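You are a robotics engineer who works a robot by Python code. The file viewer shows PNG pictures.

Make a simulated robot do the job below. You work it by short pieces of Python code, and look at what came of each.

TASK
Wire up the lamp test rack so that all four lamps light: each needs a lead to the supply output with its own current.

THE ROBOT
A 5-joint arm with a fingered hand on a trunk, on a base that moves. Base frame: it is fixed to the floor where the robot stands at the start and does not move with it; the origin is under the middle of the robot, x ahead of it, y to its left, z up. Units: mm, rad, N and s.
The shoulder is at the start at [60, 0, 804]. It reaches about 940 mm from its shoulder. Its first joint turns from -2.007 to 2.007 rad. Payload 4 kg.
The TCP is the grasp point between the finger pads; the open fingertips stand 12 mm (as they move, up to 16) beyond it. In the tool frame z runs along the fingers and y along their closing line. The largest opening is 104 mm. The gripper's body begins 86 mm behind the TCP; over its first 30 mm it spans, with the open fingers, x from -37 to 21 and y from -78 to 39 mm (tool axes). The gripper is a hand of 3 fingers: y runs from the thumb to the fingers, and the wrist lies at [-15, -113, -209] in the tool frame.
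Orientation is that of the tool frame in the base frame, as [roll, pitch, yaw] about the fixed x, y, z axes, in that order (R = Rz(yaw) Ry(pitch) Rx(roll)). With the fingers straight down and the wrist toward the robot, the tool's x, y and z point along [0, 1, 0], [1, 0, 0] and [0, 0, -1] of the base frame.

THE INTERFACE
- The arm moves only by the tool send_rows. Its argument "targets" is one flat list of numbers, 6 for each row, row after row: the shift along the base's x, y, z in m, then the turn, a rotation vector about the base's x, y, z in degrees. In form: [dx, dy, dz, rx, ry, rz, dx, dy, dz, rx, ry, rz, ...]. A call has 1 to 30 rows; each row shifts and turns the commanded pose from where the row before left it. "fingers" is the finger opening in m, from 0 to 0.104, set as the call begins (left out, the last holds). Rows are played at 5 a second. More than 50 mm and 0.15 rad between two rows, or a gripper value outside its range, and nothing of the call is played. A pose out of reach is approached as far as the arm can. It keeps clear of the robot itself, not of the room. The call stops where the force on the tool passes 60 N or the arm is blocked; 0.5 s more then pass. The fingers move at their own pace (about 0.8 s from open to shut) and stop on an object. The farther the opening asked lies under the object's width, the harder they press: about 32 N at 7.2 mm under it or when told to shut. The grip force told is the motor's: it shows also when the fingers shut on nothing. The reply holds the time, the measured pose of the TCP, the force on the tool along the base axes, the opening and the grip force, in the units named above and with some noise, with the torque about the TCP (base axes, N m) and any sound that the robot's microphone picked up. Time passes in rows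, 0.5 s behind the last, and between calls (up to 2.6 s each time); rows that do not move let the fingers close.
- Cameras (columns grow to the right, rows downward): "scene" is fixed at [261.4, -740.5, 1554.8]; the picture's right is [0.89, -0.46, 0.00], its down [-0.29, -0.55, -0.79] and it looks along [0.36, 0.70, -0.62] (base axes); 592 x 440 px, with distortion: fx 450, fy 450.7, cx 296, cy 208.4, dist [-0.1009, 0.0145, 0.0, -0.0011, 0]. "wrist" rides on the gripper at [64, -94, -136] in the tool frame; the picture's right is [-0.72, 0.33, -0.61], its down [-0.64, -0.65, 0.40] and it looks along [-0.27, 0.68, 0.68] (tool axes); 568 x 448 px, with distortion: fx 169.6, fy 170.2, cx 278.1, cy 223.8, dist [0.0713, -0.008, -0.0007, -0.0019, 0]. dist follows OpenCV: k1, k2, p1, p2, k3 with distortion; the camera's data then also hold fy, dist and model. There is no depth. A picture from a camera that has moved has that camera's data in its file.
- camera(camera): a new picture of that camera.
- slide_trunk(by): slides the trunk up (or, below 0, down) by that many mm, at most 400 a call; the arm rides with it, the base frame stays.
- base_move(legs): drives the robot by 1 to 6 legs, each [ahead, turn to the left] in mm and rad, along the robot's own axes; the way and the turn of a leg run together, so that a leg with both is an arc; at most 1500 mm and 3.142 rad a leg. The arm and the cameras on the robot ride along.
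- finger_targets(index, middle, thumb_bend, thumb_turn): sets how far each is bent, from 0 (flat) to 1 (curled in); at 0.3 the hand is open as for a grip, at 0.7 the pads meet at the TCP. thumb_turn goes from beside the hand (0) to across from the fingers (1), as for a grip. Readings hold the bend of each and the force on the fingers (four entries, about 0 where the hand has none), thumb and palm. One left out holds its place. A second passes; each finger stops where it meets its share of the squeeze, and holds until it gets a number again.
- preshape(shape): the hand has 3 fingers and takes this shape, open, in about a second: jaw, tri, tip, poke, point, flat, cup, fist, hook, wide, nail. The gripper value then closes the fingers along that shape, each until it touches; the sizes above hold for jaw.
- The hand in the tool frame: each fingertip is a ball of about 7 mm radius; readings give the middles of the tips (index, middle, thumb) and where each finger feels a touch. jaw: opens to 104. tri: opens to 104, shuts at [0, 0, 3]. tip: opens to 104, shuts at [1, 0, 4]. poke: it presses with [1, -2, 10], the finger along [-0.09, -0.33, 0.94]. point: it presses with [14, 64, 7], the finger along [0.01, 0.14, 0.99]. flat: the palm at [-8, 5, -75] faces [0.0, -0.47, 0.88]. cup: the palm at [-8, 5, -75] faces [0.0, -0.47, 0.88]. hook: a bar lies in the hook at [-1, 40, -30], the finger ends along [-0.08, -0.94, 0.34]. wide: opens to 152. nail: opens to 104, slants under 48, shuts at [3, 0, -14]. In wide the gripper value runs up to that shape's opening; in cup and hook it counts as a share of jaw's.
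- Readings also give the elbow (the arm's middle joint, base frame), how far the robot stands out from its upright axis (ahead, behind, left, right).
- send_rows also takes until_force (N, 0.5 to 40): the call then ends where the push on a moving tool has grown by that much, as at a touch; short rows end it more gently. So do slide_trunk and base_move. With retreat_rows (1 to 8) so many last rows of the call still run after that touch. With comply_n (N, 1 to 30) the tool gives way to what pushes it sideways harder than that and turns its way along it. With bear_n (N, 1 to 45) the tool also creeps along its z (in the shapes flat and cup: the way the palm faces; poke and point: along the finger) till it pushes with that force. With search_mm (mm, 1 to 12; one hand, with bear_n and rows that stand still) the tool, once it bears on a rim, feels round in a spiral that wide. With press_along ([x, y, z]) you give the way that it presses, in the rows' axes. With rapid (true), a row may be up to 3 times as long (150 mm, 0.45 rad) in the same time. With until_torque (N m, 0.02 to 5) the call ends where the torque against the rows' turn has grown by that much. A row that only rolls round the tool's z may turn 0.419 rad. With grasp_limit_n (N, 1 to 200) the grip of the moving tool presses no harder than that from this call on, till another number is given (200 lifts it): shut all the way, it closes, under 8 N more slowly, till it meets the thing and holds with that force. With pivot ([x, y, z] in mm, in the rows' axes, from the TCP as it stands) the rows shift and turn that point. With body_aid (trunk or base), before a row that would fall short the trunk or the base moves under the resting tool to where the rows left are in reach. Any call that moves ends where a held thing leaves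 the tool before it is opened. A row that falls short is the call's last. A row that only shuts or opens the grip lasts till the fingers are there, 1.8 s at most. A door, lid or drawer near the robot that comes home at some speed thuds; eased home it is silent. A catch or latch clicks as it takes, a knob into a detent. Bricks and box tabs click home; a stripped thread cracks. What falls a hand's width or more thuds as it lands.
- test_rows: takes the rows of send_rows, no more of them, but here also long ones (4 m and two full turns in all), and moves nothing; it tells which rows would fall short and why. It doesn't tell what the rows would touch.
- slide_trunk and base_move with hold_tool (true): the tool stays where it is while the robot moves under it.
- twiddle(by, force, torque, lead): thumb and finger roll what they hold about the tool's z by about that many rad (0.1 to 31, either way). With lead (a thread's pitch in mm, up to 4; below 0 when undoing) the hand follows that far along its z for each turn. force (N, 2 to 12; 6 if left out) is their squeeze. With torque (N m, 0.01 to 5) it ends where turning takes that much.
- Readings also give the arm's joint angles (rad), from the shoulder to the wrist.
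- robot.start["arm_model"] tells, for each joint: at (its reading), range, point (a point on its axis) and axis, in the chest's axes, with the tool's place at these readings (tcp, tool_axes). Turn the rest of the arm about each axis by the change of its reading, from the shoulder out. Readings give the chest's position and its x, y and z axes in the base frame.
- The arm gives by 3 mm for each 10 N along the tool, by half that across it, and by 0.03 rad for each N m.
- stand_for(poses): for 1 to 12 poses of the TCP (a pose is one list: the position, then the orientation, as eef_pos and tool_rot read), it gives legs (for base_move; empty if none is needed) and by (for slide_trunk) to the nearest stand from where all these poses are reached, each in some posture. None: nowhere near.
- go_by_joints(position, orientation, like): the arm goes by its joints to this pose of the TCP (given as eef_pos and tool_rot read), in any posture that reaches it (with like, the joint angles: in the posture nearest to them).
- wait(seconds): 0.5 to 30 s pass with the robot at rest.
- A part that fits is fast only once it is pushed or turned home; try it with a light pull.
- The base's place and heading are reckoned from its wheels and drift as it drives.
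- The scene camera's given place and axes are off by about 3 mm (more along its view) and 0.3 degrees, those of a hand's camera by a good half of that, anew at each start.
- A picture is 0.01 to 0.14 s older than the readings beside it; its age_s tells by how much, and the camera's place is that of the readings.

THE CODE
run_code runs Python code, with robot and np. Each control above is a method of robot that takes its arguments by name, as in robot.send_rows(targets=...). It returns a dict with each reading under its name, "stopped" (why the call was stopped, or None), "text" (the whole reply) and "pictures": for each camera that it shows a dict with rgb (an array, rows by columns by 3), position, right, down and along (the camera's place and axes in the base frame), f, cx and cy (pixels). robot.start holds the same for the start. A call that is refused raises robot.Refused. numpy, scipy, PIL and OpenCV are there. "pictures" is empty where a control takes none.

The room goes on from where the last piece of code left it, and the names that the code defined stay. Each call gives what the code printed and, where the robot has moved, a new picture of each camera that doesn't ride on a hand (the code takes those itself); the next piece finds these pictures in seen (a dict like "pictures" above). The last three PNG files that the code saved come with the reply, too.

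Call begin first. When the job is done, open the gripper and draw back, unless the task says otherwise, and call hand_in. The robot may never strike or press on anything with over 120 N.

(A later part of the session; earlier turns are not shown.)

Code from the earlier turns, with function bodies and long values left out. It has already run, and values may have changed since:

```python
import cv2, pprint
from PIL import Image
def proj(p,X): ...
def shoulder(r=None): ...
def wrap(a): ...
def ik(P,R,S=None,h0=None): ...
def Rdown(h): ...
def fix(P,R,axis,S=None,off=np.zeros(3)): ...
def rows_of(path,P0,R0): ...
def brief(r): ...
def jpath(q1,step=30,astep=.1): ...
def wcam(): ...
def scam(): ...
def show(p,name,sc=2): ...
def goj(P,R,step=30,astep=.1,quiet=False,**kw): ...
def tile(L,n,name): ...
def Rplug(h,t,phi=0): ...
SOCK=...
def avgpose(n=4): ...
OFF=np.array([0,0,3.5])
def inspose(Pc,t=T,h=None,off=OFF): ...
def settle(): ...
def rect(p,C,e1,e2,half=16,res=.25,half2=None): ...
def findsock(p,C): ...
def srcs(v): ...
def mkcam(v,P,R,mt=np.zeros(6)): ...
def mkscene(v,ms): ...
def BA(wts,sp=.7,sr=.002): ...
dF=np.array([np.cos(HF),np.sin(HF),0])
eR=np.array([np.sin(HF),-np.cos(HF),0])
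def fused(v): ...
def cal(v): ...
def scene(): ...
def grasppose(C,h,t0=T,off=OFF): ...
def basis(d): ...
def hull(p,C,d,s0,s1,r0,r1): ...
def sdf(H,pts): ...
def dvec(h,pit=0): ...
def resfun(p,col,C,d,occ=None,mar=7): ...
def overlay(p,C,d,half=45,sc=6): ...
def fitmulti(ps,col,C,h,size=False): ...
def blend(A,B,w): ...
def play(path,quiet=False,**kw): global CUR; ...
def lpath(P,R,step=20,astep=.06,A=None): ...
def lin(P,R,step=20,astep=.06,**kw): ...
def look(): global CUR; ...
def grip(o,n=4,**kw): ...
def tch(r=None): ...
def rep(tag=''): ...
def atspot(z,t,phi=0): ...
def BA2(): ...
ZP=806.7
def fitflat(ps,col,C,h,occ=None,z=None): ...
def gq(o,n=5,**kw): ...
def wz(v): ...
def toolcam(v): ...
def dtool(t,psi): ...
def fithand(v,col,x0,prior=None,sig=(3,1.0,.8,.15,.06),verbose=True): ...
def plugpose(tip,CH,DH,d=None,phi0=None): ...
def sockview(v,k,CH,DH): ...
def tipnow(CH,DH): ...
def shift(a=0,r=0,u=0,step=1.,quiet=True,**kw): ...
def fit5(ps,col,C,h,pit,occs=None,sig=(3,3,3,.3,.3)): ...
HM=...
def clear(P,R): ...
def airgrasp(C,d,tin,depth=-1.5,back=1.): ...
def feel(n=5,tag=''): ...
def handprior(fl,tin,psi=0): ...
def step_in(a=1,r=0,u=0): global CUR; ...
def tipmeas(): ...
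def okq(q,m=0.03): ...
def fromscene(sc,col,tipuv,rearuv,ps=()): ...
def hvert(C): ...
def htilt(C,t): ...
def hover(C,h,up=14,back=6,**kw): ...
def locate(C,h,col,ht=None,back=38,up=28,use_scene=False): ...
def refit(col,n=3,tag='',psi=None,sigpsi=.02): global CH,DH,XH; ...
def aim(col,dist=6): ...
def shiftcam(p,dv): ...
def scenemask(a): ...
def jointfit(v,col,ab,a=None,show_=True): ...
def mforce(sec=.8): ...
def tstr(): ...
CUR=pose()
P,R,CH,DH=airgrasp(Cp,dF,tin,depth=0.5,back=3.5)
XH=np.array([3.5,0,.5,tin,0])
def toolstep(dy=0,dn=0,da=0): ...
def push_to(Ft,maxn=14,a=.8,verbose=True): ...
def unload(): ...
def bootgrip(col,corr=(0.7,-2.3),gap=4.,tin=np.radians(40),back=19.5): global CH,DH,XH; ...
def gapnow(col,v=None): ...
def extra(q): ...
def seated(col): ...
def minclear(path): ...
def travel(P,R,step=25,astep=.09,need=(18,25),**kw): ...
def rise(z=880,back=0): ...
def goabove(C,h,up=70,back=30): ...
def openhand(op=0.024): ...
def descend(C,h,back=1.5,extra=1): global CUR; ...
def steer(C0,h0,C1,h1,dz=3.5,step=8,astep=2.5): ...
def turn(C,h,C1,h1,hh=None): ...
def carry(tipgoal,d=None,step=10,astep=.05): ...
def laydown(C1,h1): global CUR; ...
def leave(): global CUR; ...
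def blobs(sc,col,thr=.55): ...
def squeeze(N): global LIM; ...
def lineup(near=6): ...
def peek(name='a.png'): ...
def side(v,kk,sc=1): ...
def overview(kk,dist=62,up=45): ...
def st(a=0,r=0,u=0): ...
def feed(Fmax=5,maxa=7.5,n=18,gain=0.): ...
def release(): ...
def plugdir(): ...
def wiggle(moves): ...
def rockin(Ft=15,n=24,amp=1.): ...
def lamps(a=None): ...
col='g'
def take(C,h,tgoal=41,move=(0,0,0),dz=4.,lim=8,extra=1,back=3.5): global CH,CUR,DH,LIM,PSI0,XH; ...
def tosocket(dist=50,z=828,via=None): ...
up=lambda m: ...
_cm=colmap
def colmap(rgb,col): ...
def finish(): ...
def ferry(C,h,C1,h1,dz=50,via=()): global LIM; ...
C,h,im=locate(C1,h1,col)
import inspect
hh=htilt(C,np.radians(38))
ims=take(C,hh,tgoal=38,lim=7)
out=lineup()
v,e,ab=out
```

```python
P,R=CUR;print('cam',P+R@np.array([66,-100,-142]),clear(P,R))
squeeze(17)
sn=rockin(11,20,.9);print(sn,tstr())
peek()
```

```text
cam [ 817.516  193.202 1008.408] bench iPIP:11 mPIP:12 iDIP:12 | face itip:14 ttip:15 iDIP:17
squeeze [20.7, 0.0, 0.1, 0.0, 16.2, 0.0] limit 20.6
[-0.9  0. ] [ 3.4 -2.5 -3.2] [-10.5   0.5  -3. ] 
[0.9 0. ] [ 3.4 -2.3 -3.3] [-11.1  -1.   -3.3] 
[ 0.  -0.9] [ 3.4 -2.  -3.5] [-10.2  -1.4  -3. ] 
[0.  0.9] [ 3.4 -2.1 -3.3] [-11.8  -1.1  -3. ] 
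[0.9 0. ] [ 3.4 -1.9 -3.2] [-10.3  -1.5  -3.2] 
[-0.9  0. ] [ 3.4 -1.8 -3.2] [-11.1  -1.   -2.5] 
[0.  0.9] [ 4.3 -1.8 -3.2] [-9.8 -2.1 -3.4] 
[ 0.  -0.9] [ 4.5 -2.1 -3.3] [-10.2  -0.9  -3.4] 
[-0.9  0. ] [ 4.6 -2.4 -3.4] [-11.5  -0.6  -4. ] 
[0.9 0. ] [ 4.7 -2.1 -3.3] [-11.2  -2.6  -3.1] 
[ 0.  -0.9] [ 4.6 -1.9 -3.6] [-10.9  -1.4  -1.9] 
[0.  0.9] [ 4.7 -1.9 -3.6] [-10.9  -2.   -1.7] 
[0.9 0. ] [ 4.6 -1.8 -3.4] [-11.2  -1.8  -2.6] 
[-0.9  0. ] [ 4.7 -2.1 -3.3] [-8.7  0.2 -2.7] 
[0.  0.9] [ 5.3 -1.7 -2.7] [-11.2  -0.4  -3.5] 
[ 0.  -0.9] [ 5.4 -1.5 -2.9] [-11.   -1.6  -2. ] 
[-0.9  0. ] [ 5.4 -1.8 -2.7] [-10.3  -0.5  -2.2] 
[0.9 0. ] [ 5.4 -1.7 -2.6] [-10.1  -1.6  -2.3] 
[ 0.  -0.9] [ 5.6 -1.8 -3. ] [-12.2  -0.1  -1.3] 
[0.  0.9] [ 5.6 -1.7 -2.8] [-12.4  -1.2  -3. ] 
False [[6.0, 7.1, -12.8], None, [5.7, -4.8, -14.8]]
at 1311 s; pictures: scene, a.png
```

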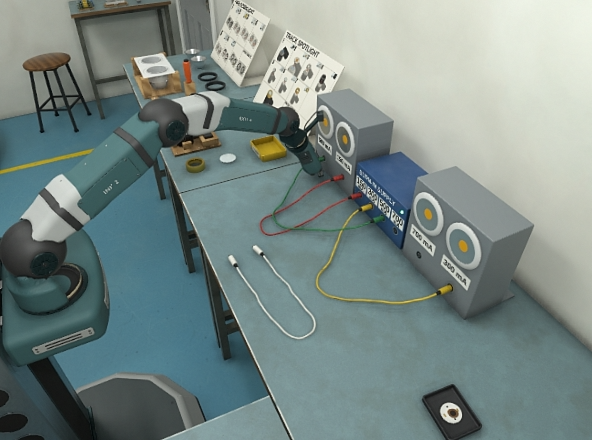

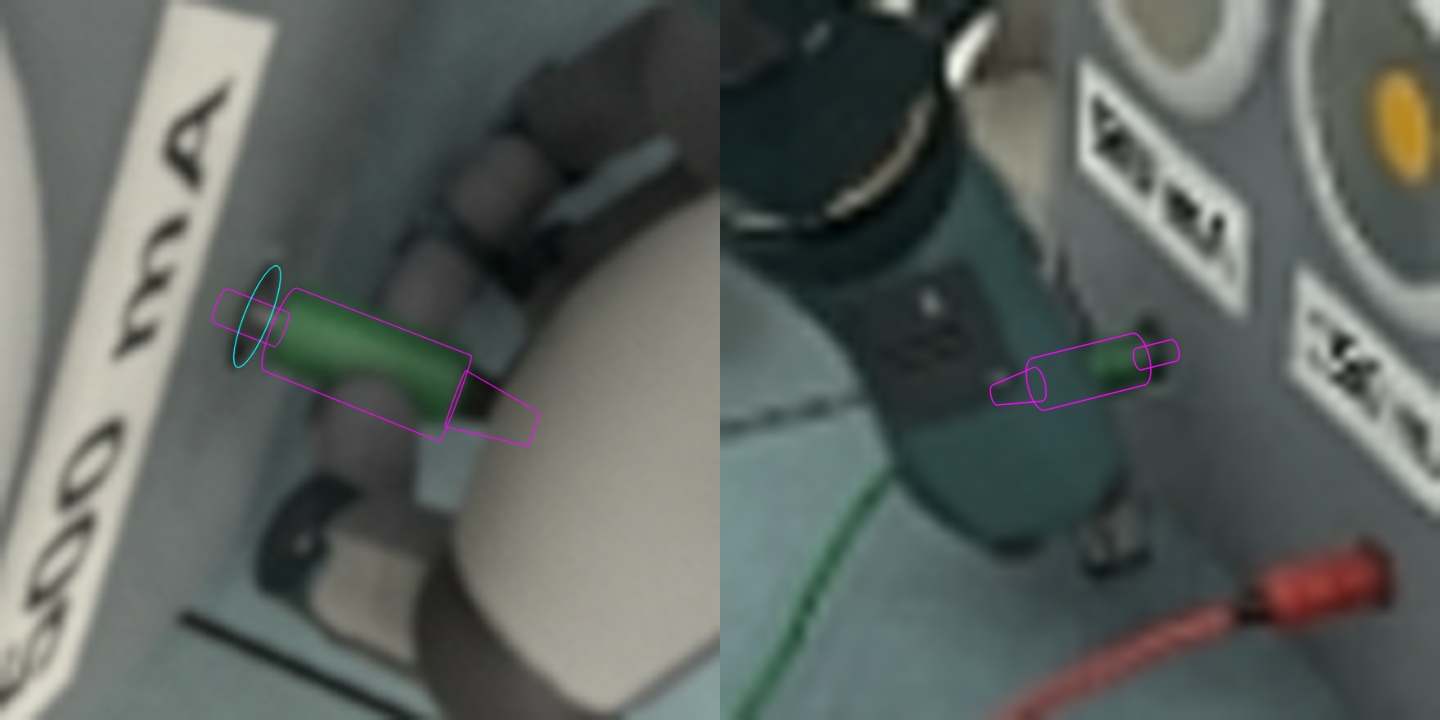

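```python
sn=rockin(13.5,16,1.1);print(sn,tstr())
peek()
```

```text
[-1.1  0. ] [ 4.9 -3.3 -1.2] [-11.3  -1.7  -1.7] 
[1.1 0. ] [ 6.5 -2.4 -0.9] [-9.1 -1.6 -1.1] 
[ 0.  -1.1] [ 9.  -1.9 -1.4] [-9.1 -1.9 -0.1] ['heard: snap']
True [[4.9, 7.4, -12.1], None, [5.0, -5.0, -15.3]]
at 1316 s; pictures: scene, a.png
```

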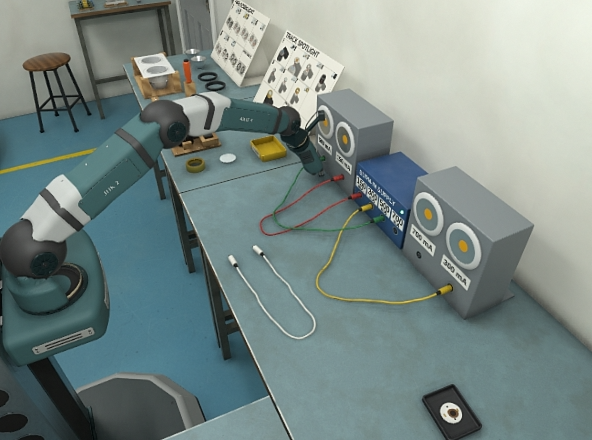

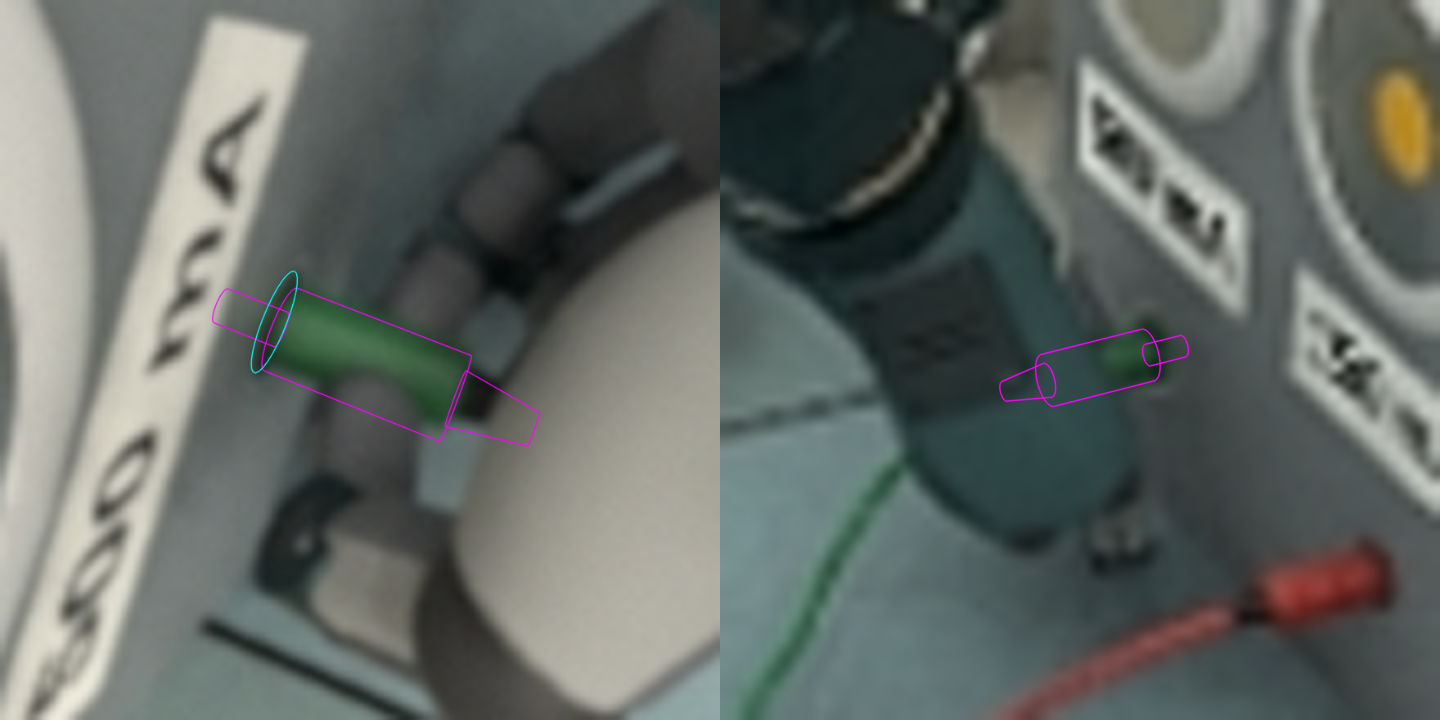

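```python
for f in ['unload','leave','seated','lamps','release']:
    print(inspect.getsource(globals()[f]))
r=finish();print(type(r))
```

```text
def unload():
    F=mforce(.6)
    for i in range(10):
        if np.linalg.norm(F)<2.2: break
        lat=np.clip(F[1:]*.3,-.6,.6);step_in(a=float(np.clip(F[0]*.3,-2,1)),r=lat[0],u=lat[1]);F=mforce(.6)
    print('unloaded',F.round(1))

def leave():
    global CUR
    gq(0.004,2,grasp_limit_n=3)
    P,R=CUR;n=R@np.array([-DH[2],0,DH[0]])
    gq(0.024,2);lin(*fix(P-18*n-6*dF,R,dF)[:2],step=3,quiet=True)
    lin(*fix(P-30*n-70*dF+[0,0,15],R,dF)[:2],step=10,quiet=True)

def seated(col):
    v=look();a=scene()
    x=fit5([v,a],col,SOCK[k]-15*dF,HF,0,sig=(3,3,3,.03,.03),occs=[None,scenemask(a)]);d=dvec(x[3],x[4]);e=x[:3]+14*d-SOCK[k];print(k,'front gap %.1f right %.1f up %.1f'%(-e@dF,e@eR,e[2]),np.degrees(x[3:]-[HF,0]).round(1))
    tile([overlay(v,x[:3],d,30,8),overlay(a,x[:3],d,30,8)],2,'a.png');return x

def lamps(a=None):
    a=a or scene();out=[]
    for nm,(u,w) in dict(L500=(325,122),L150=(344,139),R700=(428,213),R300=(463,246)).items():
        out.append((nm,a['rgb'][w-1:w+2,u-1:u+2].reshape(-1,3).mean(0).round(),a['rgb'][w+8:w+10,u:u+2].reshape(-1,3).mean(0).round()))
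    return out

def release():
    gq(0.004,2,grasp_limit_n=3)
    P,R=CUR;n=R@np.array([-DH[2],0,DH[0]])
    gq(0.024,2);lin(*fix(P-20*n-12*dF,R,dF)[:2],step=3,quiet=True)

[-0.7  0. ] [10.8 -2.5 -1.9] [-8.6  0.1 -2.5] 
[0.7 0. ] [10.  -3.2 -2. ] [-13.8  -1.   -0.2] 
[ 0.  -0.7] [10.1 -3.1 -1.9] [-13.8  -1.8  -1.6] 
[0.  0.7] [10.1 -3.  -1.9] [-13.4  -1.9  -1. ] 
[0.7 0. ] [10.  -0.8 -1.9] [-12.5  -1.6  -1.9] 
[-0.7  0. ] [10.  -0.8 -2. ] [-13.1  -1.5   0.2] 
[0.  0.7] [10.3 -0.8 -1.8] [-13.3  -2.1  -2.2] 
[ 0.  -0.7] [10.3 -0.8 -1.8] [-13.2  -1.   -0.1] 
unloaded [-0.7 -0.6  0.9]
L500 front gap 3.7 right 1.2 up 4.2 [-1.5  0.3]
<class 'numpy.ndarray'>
at 1335 s; pictures: scene, a.png
```

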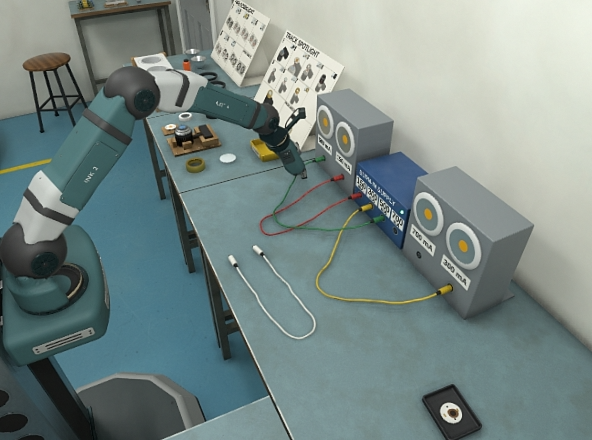

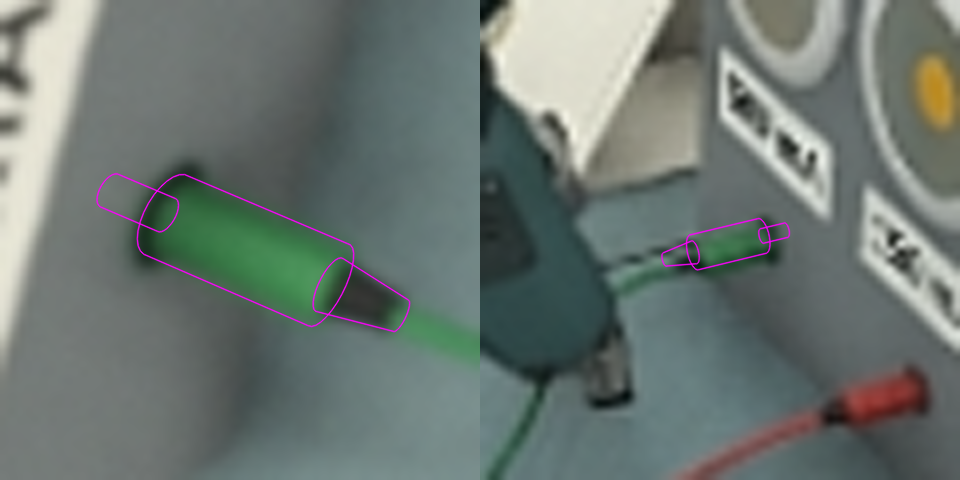

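```python
print(lamps())
```

```text
[('L500', array([180., 141.,  52.]), array([121., 122., 105.])), ('L150', array([179., 138.,  45.]), array([104., 110.,  96.])), ('R700', array([191., 141.,  26.]), array([102., 118., 116.])), ('R300', array([190., 140.,  22.]), array([102., 120., 120.]))]
at 1335 s; pictures: none, as the robot has not moved
```

```python
rise(900,back=20)
a=scene()
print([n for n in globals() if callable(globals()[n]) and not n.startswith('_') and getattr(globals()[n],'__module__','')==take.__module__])
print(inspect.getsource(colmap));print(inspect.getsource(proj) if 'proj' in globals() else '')
print(blobs(a,'w'))
```

```text
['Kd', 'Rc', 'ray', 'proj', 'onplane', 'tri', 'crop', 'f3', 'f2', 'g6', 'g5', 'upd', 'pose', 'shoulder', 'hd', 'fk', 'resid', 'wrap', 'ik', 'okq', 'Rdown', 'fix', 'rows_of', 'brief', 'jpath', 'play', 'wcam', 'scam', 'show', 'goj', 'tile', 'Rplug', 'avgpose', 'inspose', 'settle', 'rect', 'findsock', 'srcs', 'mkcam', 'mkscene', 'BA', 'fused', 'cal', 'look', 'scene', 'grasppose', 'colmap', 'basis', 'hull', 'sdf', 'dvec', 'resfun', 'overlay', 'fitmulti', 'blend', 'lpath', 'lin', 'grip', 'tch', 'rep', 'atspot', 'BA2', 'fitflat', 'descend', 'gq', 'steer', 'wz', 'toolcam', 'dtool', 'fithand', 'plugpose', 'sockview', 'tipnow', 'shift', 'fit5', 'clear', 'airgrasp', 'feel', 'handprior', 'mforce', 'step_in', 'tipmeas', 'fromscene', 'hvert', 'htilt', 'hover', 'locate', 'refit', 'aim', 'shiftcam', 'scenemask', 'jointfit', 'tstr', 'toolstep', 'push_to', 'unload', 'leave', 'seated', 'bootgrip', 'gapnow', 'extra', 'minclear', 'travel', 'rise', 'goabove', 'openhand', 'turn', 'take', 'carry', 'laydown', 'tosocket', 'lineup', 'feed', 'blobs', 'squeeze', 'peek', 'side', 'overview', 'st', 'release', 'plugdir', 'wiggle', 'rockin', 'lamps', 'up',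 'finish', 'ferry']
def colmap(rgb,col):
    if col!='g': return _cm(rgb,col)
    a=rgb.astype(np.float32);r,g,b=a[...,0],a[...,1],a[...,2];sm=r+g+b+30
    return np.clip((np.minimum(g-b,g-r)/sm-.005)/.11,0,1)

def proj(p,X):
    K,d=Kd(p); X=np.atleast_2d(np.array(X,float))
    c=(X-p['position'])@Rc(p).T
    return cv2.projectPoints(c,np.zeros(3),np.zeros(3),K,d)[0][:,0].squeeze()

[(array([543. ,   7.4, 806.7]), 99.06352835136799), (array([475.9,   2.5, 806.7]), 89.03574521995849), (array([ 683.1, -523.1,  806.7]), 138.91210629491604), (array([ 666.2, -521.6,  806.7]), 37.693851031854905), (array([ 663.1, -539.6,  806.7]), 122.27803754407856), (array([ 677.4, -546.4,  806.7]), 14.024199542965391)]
at 1336 s; pictures: scene
```

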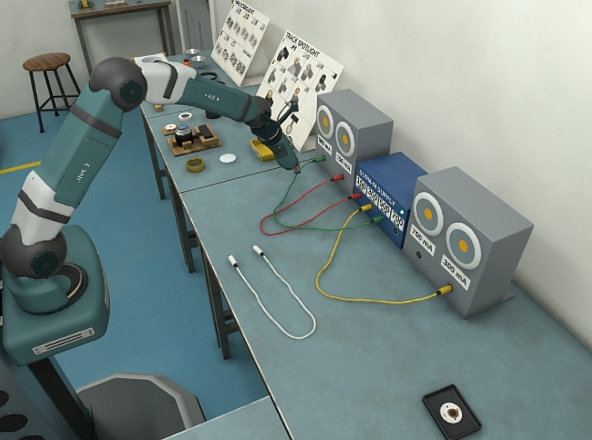

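```python
def topmap(a=None,z=802,name='a.png'):
    a=a or scene()
    xs=np.arange(950,380,-.6);ys=np.arange(330,-450,-.6)
    X,Y=np.meshgrid(xs,ys,indexing='ij')
    uv=proj(a,np.c_[X.ravel(),Y.ravel(),np.full(X.size,z)]).reshape(*X.shape,2).astype(np.float32)
    im=cv2.remap(a['rgb'],uv[...,0],uv[...,1],cv2.INTER_CUBIC)
    for x in range(400,950,100):
        i=int((950-x)/.6);cv2.line(im,(0,i),(20,i),(255,0,255),1);cv2.putText(im,str(x),(22,i+4),0,.5,(255,0,255),1)
    for y in range(-400,330,100):
        j=int((330-y)/.6);cv2.line(im,(j,0),(j,20),(255,0,255),1);cv2.putText(im,str(y),(j-15,35),0,.5,(255,0,255),1)
    for x in range(400,950,100):
        for y in range(-400,330,100): cv2.circle(im,(int((330-y)/.6),int((950-x)/.6)),2,(255,0,255),-1)
    Image.fromarray(im).save(name);return im
from PIL import Image
topmap(a)
for Cc in [(543,7),(476,2),(700,-215),(740,-200),(740,-110),(700,-100)]:
    Cc=np.array([*Cc,ZP]);print(Cc,[round(np.degrees(htilt(Cc,np.radians(t)))) for t in (0,10,20,30,40,50)])
print(shoulder())
```

```text
[543.    7.  806.7] [89, 75, 63, 53, 46, 41]
[476.    2.  806.7] [88, 74, 61, 52, 45, 40]
[ 700.  -215.   806.7] [69, 55, 43, 34, 27, 22]
[ 740.  -200.   806.7] [71, 58, 46, 36, 29, 24]
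[ 740.  -110.   806.7] [79, 65, 53, 44, 37, 32]
[ 700.  -100.   806.7] [79, 65, 53, 44, 37, 32]
[  97.7      0.394 1002.994]
at 1336 s; pictures: a.png
```

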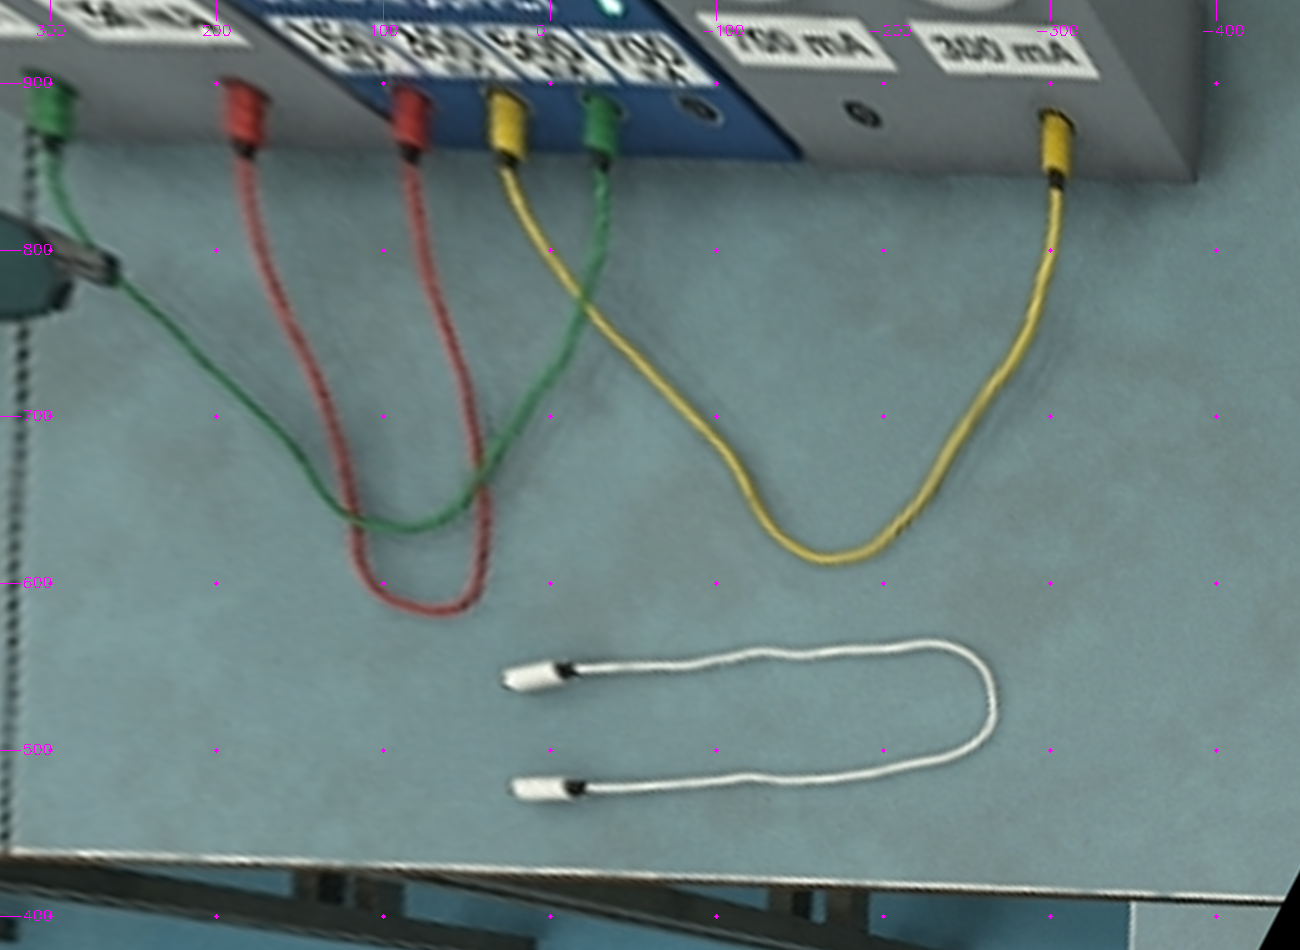

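```python
col='w';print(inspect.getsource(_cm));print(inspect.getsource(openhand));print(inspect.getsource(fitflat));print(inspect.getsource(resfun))
C=np.array([543,7.4,ZP]);h=np.radians(99)
openhand()
t=goabove(C,h,up=70);print(np.degrees(t))
C,h,im=locate(C,h,col)
v=look()
cm=(colmap(v['rgb'],'w')*255).astype(np.uint8)
tile([im,cv2.resize(v['rgb'],None,fx=1.2,fy=1.2),cv2.resize(np.dstack([cm]*3),None,fx=1.2,fy=1.2)],3,'a.png')
```

```text
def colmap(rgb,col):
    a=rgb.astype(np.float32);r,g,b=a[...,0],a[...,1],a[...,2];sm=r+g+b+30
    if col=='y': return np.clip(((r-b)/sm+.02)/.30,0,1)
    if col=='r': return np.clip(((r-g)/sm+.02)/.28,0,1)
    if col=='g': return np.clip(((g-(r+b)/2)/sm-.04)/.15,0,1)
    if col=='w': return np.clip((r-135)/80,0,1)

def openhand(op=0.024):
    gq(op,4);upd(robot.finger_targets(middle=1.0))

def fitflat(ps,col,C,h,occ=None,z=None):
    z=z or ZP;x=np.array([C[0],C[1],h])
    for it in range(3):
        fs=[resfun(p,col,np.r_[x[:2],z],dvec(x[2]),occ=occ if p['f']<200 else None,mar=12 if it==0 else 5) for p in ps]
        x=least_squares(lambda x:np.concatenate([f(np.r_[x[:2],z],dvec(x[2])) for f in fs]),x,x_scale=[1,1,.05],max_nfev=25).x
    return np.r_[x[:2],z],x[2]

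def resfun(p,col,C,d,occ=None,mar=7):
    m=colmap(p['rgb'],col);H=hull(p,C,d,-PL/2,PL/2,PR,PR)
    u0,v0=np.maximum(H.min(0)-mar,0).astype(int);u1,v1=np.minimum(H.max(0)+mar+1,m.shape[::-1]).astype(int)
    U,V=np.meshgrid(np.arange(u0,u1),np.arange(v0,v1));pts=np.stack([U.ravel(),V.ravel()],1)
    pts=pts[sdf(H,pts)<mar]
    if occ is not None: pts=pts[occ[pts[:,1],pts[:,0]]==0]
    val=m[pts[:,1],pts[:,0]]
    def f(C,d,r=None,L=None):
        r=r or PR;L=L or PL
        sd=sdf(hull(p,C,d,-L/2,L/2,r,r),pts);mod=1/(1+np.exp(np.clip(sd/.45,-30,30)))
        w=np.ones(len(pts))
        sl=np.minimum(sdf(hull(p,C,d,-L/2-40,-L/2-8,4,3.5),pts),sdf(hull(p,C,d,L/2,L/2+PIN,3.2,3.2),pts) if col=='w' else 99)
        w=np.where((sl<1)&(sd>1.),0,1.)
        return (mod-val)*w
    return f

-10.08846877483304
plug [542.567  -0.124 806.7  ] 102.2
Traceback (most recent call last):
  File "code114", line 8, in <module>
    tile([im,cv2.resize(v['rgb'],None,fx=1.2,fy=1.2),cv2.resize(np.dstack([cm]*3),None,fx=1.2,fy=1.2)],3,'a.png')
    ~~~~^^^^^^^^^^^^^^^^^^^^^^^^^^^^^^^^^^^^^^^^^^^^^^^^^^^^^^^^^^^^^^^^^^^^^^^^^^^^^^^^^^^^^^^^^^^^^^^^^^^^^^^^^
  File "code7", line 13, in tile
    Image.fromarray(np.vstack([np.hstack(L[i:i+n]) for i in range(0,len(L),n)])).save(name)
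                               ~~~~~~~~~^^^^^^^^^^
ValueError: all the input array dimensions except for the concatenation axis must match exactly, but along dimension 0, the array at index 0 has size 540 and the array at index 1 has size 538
at 1348 s; pictures: scene
```

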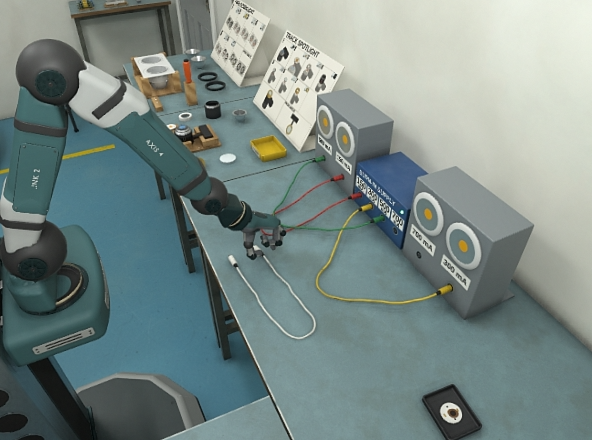

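```python
tile([im,cv2.resize(v['rgb'],(684,540)),cv2.resize(np.dstack([cm]*3),(684,540))],3,'a.png')
uv=proj(v,C).round().astype(int);print(uv);print(v['rgb'][uv[1]-10:uv[1]+11,uv[0]])
```

```text
[239 236]
[[114 131 128]
 [125 138 133]
 [153 161 152]
 [188 191 178]
 [218 216 200]
 [236 231 213]
 [246 240 220]
 [251 244 224]
 [254 247 227]
 [255 248 228]
 [255 248 230]
 [255 247 229]
 [250 243 225]
 [244 237 220]
 [233 227 210]
 [222 216 200]
 [209 204 189]
 [191 187 173]
 [169 166 153]
 [139 138 128]
 [112 113 105]]
at 1348 s; pictures: a.png
```

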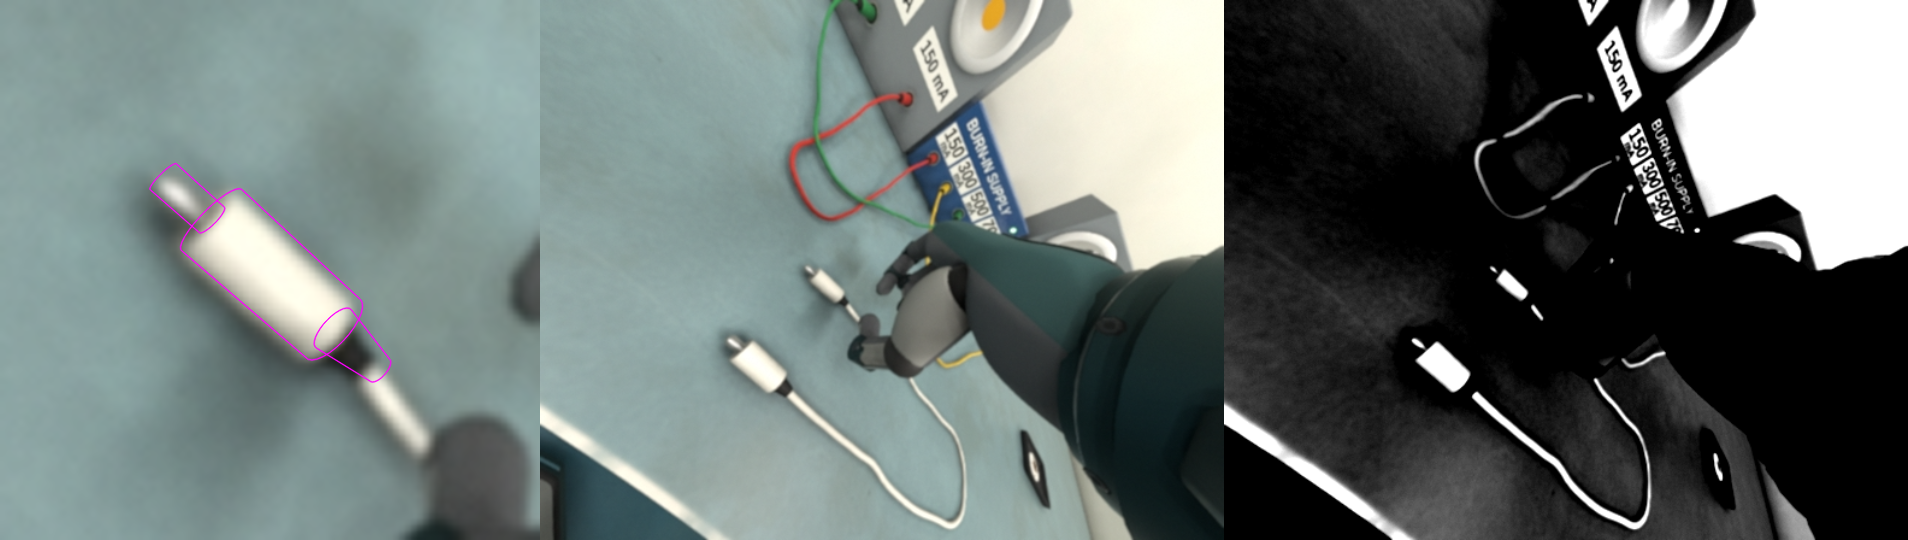

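```python
C1=np.array([748,-218,ZP]);h1=htilt(C1,np.radians(38))
ims=ferry(C,h,C1,h1,dz=95,via=[(635,-35,ZP),(715,-120,ZP)])
C,h,im=locate(C1,h1,col)
tile(ims+[im],3,'b.png');_=topmap()
```

```text
down t=-11 F [-0.2, -0.5, 2.5] touch [[6.1, 14.1, -7.6], None, None] tip z [806.4, 807.9]
soft touch [  4.    6.1 -12.9] [  3.   -7.9 -13.9] tips [  4.  10. -14.] [  3.  -13.4 -16. ] f [7.9 0.  6.7] F [ 0.1 -0.9  1.4] open 8.2
carried touch [  4.4   5.6 -12.5] [  3.4  -8.3 -13.5] tips [  4.  10. -14.] [  3.  -13.4 -16. ] f [6.2 0.  6.1] F [-0.2 -0.4  0.5] open 8.3
turned 38 touch [  0.4   4.7 -10.5] [  1.6  -7.8 -12.7] tips [  2.9   9.9 -13.7] [  2.5 -13.5 -15.4] f [2.6 0.1 2.5] F [ 0.2 -0.6  0.2] open 8.2
plug [ 757.049 -220.94   806.7  ] 32.7
at 1386 s; pictures: scene, b.png, a.png
```

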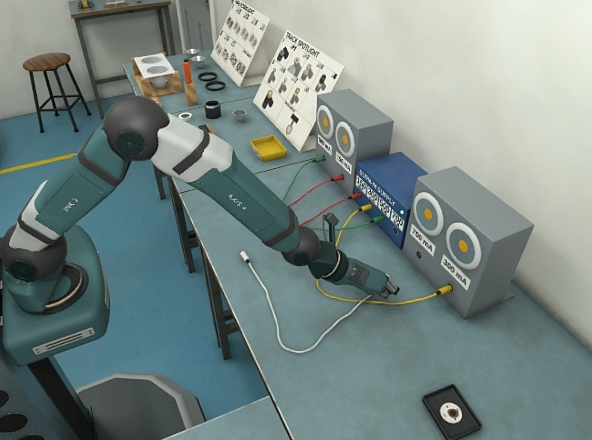

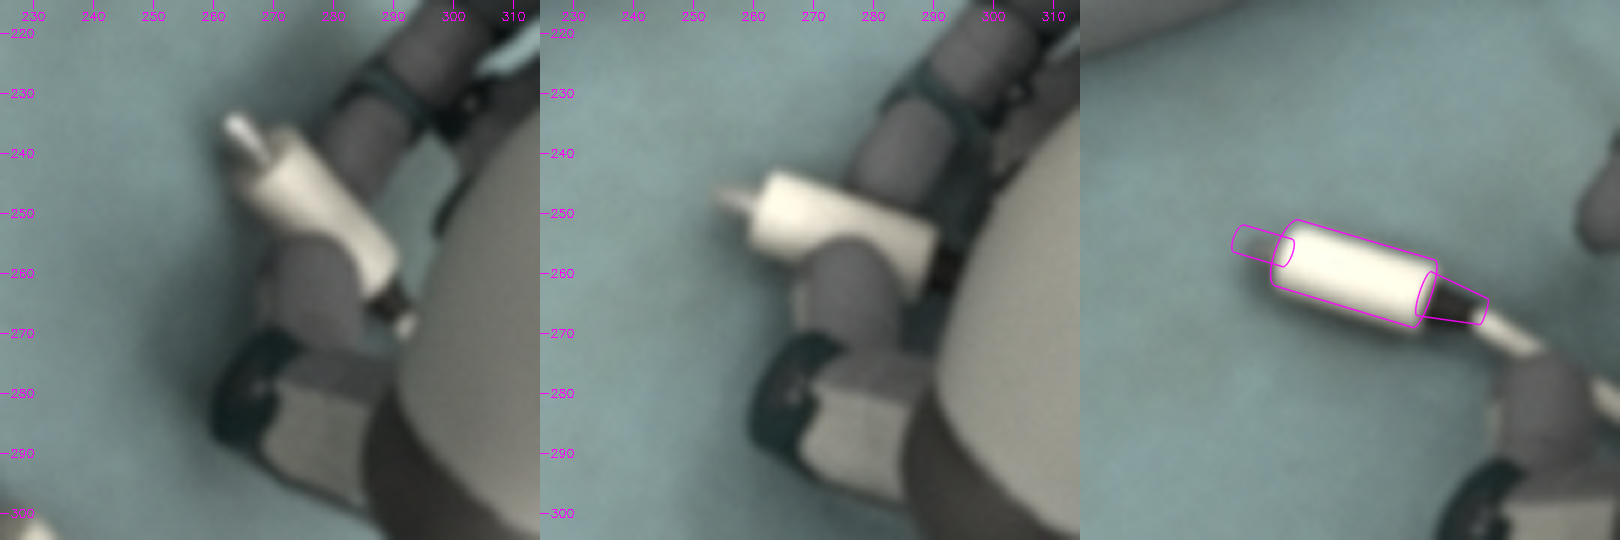

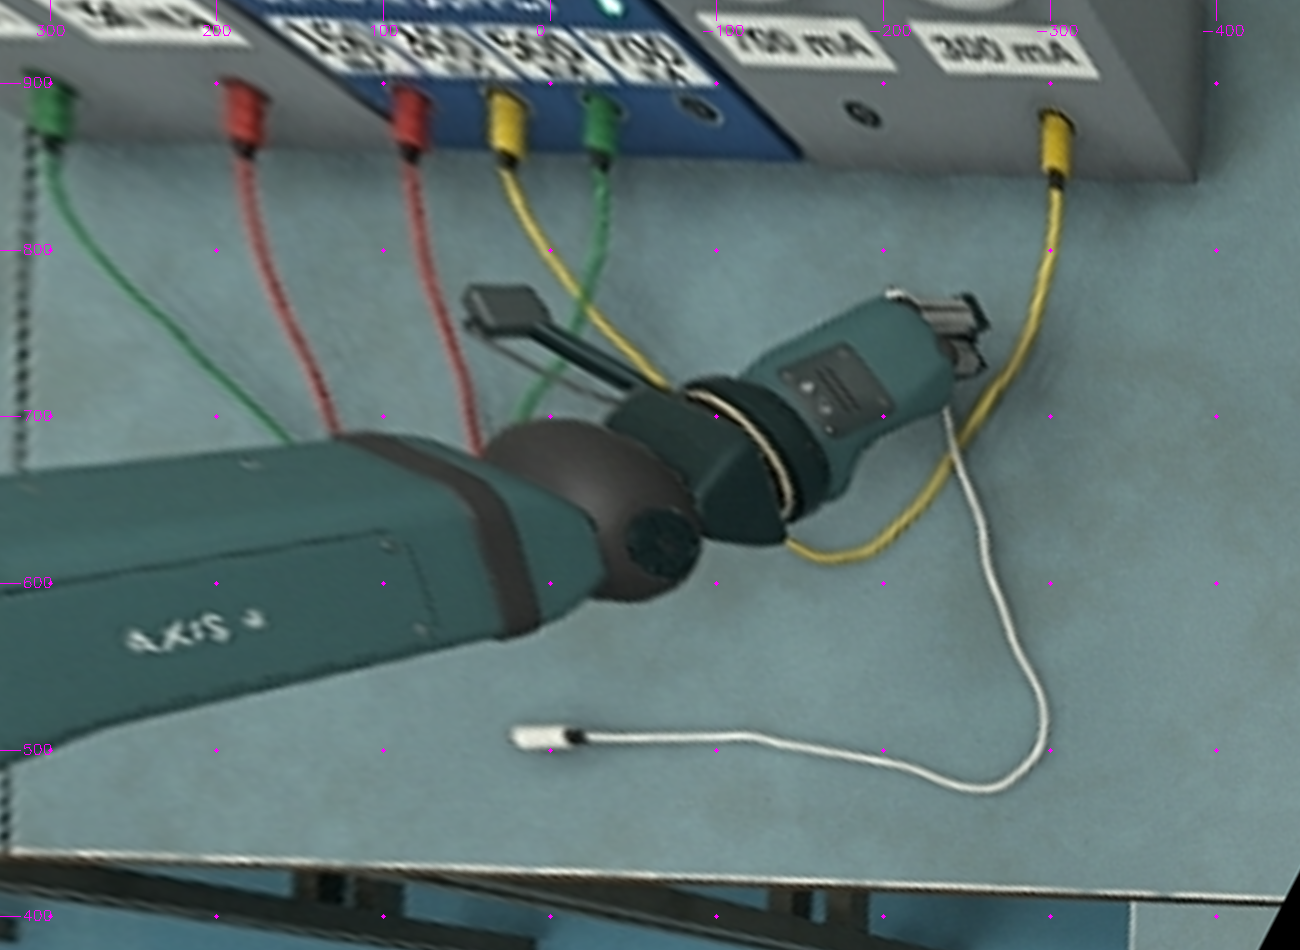

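```python
W1=(C.copy(),h)
for kk in ['S700','R700']:
  for tt in [25,30,35,40]:
    D=np.array([np.cos(np.radians(tt)),0,np.sin(np.radians(tt))]);Ch=OFF+3.5*D
    P,R=inspose(SOCK[kk]+10*dF,t=np.radians(tt),off=Ch+24*D)
    def rel(p): 
        e=P+R@np.array(p[:3],float)-SOCK[kk];return np.array([e@dF,e@eR,e[2]]).round().astype(int).tolist()
    print(kk,tt,clear(P,R),'cam',rel([66,-100,-142]))
    if tt==35: print({n:(rel(v),v[3]) for n,v in HM.items()})
```

```text
S700 25 bench iDIP:22 mPIP:25 iPIP:28 | face cam:-8 itip:9 ttip:9 cam [-14, 4, 174]
S700 30 bench iDIP:21 mPIP:22 iPIP:27 | face cam:4 itip:9 ttip:9 cam [-26, 6, 174]
S700 35 bench mPIP:20 iDIP:21 iPIP:26 | face ttip:9 itip:9 tIP:11 cam [-39, 8, 173]
{'itip': ([-17, 11, -9], 8), 'iDIP': ([-21, 30, -16], 9), 'iPIP': ([-31, 52, -10], 10), 'iMCP': ([-48, 57, 27], 13), 'mPIP': ([-44, 27, -14], 11), 'mDIP': ([-43, 8, 8], 9), 'mMCP': ([-70, 49, 17], 13), 'ttip': ([-17, -11, 9], 8), 'tIP': ([-22, -26, 28], 11), 'tMCP': ([-41, -15, 54], 14), 'tb': ([-59, 3, 78], 25), 'p1': ([-89, 54, 22], 12), 'p2': ([-94, -18, 88], 12), 'fl': ([-116, 7, 134], 47), 'wr': ([-144, 2, 187], 52), 'cam': ([-39, 8, 173], 22)}
S700 40 bench mPIP:18 iDIP:20 iPIP:23 | face itip:9 ttip:9 tIP:12 cam [-51, 10, 171]
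R700 25 bench iDIP:23 mPIP:26 itip:30 | face cam:-8 ttip:9 itip:9 cam [-14, -4, 174]
R700 30 bench iDIP:23 mPIP:24 itip:30 | face cam:4 ttip:9 itip:9 cam [-26, -4, 174]
R700 35 bench mPIP:22 iDIP:23 iPIP:29 | face ttip:9 itip:9 tIP:11 cam [-39, -4, 173]
{'itip': ([-17, 12, -8], 8), 'iDIP': ([-21, 31, -14], 9), 'iPIP': ([-31, 52, -6], 10), 'iMCP': ([-48, 55, 31], 13), 'mPIP': ([-44, 28, -12], 11), 'mDIP': ([-43, 8, 8], 9), 'mMCP': ([-70, 48, 21], 13), 'ttip': ([-17, -12, 8], 8), 'tIP': ([-22, -28, 26], 11), 'tMCP': ([-41, -19, 53], 14), 'tb': ([-59, -2, 78], 25), 'p1': ([-89, 52, 25], 12), 'p2': ([-94, -24, 86], 12), 'fl': ([-116, -2, 134], 47), 'wr': ([-144, -10, 187], 52), 'cam': ([-39, -4, 173], 22)}
R700 40 bench mPIP:20 iDIP:22 iPIP:28 | face itip:9 ttip:9 tIP:12 cam [-51, -4, 171]
at 1386 s; pictures: none, as the robot has not moved
```

```python
k='R700'
hh=htilt(C,np.radians(38));print(np.degrees(hh),np.degrees(h))
_cm0=colmap
def colmap(rgb,col):
    if col!='w': return _cm0(rgb,col)
    a=rgb.astype(np.float32)
    return np.clip((a[...,0]-125)/60,0,1)
ims=take(C,hh,tgoal=38,lim=7)
print(tstr(),XH,CH,DH)
tile(ims,len(ims),'a.png')
```

```text
29.57215186968379 32.715960298239175
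down t=38 F [0.6, -0.1, 2.6] touch [[-3.0, 22.8, -8.5], None, [-1.9, -21.2, -8.1]] tip z [808.6, 808.0]
soft touch [  2.2   7.2 -12.5] [  2.9  -8.2 -14. ] tips [  4.2  10.2 -13.8] [  2.6 -12.7 -15.9] f [8.3 0.  6.8] F [ 0.5 -1.   2.7] open 8.2
in hand [5.468 0.359 2.726] [37.51  11.697] cost 50.7 pin tip [23.73   6.333  5.433]
squeeze [10.1, 0.0, 0.1, 0.0, 10.1, 0.0] limit 25.2
lifted touch [  3.    5.  -13.8] [  2.7  -8.  -14.6] tips [  3.1   9.2 -13.7] [  3.3 -12.7 -14.7] f [10.1  0.1 10.1] F [ 0.6  0.6 -0.2] open 6.7
in hand [ 7.085 -0.648  1.731] [50.799 17.966] cost 36.6 pin tip [19.848  8.94   9.708]
[[2.8, 5.3, -14.1], None, [3.2, -8.0, -15.1]] [ 7.085 -0.648  1.731  0.887  0.314] [ 5.418  1.538 -7.983] [0.601 0.308 0.737]
at 1406 s; pictures: scene, a.png
```

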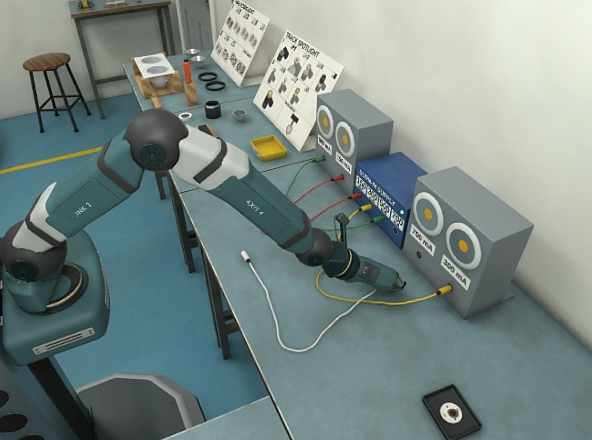

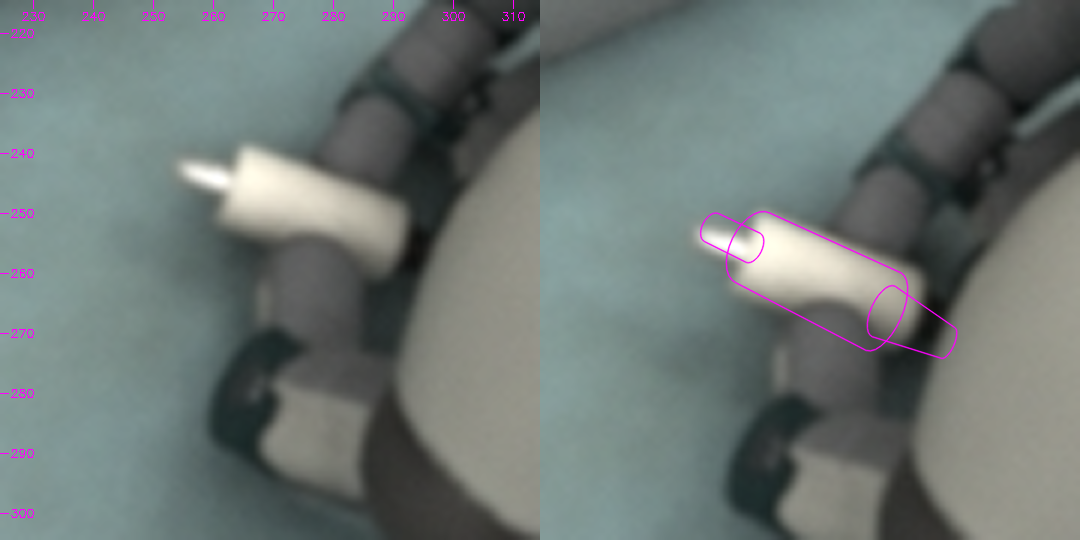

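```python
v=look();np.set_printoptions(linewidth=250)
print(v['rgb'][236:262,250:296:2,0])
a=v['rgb'].astype(int);print((a[...,0]-a[...,2])[236:262,250:296:2])
```

```text
[[117 116 113 115 114 111 111 109 106 102 103 100  96  90  88  81  85  90  85  80  69  56  32]
 [116 116 113 115 110 110 109 106 106 101  99  98  93  88  84  79  89  90  86  78  67  55  33]
 [116 115 113 114 110 109 105 107 111 100  97  95  89  84  78  81  90  90  83  76  66  54  33]
 [115 114 116 115 113 108 106 118 141 115  98  91  86  83  75  83  91  90  80  74  66  53  37]
 [114 115 118 119 116 110 107 133 183 156 121  96  84  79  75  84  91  90  81  73  64  50  46]
 [114 115 125 134 130 116 111 149 212 198 165 123  96  73  72  84  88  87  78  71  63  48  52]
 [112 114 134 173 163 145 124 170 227 222 202 169 136  92  72  79  85  84  76  71  59  47  49]
 [111 112 134 201 211 199 160 194 237 232 220 204 180 139  99  79  81  78  71  67  56  45  46]
 [110 112 125 184 232 240 213 216 242 237 229 218 206 183 147 105  84  73  66  62  49  39  43]
 [110 110 117 142 193 231 242 230 242 240 233 225 216 204 181 147 114  82  63  59  41  34  38]
 [110 110 111 112 133 172 220 229 238 236 232 225 218 214 198 179 152 117  83  59  34  30  36]
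 [110 110 105 105 107 117 175 222 230 228 226 224 220 215 207 192 175 150 123  85  49  33  35]
 [110 109 104 104 101 103 160 216 224 220 217 217 217 217 209 198 182 170 151 120  86  46  35]
 [111 108 103 101  98 105 163 206 211 210 210 209 210 211 209 199 185 177 165 142 119  70  36]
 [113 108 104 102  99 111 162 188 195 194 195 197 198 201 203 194 185 179 169 152 135  87  38]
 [111 107 104 101  99 112 150 169 178 178 177 181 185 190 192 185 179 176 170 158 140  94  38]
 [111 106 106 101  97 107 129 146 157 160 158 163 168 172 177 177 172 170 168 159 142  92  33]
 [110 106 106 102  97  97 104 118 129 137 139 142 138 136 143 156 159 160 162 157 142  87  25]
 [109 106 103 100  95  92  89  93 100 109 115 111 100  96 101 121 141 147 154 152 142  79  18]
 [109 104 101  96  93  92  83  78  75  81  92  83  82  84  83  87 115 135 143 147 137  70  15]
 [108 103  99  97  94  88  82  73  64  66  71  75  84  86  84  77  89 119 131 136 127  60  18]
 [105 102 100  96  91  88  79  74  66  60  67  80  86  87  87  80  76  99 116 122 115  44  17]
 [102  98  95  94  89  87  77  73  68  62  69  83  89  89  87  79  72  82 103 111  98  29  17]
 [ 99  96  91  90  86  83  77  71  67  65  71  84  89  88  87  79  73  71  90  98  77  19  19]
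 [ 98  95  88  85  85  82  76  72  68  70  75  85  89  91  86  80  73  69  78  83  54  18  27]
 [ 96  92  88  83  82  81  76  71  68  76  81  84  89  89  85  79  72  65  65  63  32  21  41]]
[[-17 -17 -21 -21 -20 -20 -17 -18 -19 -18 -18 -17 -16 -15 -12  -6  -1   0   0   0  -1  -4  -8]
 [-16 -17 -20 -20 -19 -19 -17 -17 -16 -17 -17 -17 -16 -13 -10  -4  -1   0   1  -1  -2  -4  -8]
 [-16 -17 -18 -18 -18 -18 -17 -15 -10 -12 -14 -15 -15 -13  -8  -3  -1   0   0  -1  -1  -3  -6]
 [-16 -16 -15 -15 -15 -17 -15  -8  -1  -4 -10 -12 -14 -11  -6  -1  -1   0   0  -1  -1  -3  -6]
 [-17 -15 -12  -9 -10 -14 -12  -1   9   6  -1  -6 -10  -9  -3   0   0   0   0   0  -1  -3  -4]
 [-16 -14  -6  -2  -3  -7  -7   5  17  15   9   2  -3  -5  -1   1  -1   0   0   0  -2  -3  -5]
 [-16 -13  -3   3   3   1   0  11  21  21  17  11   6   2   2   2   0   0  -1   0  -3  -4  -7]
 [-15 -13  -1   6   7   7   6  15  23  23  21  17  14  11   8   4   2   0  -1  -1  -3  -4  -7]
 [-15 -12  -2   5   7   9  10  18  24  24  23  21  20  17  14   8   4   2   0  -1  -2  -4  -5]
 [-14 -12  -4   2   5   8  11  19  25  24  24  23  22  21  18  13   9   6   2   1  -2  -4  -5]
 [-15 -13  -8  -3   2   6  12  20  24  25  24  23  23  23  21  18  15  10   7   3  -1  -3  -4]
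 [-15 -14 -12  -9  -4   2  11  21  23  24  23  23  23  23  21  20  18  13  10   7   3  -2  -3]
 [-16 -15 -14 -13  -9  -2  12  20  23  22  22  21  22  22  22  21  18  17  16  12   7   1  -4]
 [-17 -15 -14 -14 -13  -3  12  20  21  21  21  21  22  21  22  21  18  18  17  15  11   4  -3]
 [-16 -15 -16 -15 -13  -2  12  18  19  19  19  20  20  21  21  20  18  17  17  16  13   7  -2]
 [-17 -17 -16 -16 -13  -3  10  15  17  18  17  19  19  18  19  18  17  17  17  17  15   8  -2]
 [-16 -16 -16 -16 -14  -6   6  12  15  15  16  17  16  16  15  17  17  17  17  17  14   8  -2]
 [-16 -17 -15 -16 -15  -9  -1   5  10  13  14  14  12  11  11  14  15  15  16  16  14   8   0]
 [-17 -16 -16 -17 -16 -12  -7  -1   4   8  10   9   8   8   6  10  13  15  16  17  13   8   2]
 [-16 -15 -17 -18 -16 -13 -10  -7  -3   2   6   6   3   3   3   5   9  14  15  15  12   8   2]
 [-16 -15 -16 -17 -15 -13 -12 -10  -7  -1   3   2   0   0   0   1   5  11  13  13  11   7   1]
 [-17 -15 -16 -15 -14 -12 -12 -10  -9  -5   1   0  -1   0   0   1   3   8  11  10  10   5   0]
 [-16 -14 -15 -15 -15 -12 -11 -10  -9  -4  -1  -1  -1   0   1   0   1   5   9   9   9   3   1]
 [-16 -14 -14 -14 -14 -12 -11 -10  -9  -4  -1  -1  -1   0   1   0   0   3   7   8   7   1   1]
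 [-15 -13 -14 -13 -13 -12 -11 -11  -9  -3   0   0   0   1   0   0  -1   2   5   5   3  -1   1]
 [-15 -13 -12 -12 -12 -12 -11 -11  -8  -2   1  -1   0   1   0  -1  -1   0   2   2   0  -3   0]]
at 1407 s; pictures: scene
```

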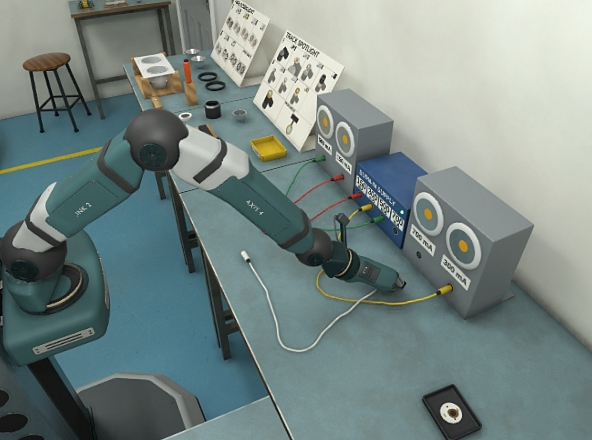

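```python
def colmap(rgb,col):
    if col!='w': return _cm0(rgb,col)
    a=rgb.astype(np.float32)
    return np.clip((a[...,0]-a[...,2]+0)/15,0,1)
cm=(colmap(v['rgb'],'w')*255).astype(np.uint8)
vv=dict(v);vv['rgb']=np.dstack([cm]*3)
tile([wz(v),wz(vv)],2,'a.png')
```

```text
at 1407 s; pictures: a.png
```

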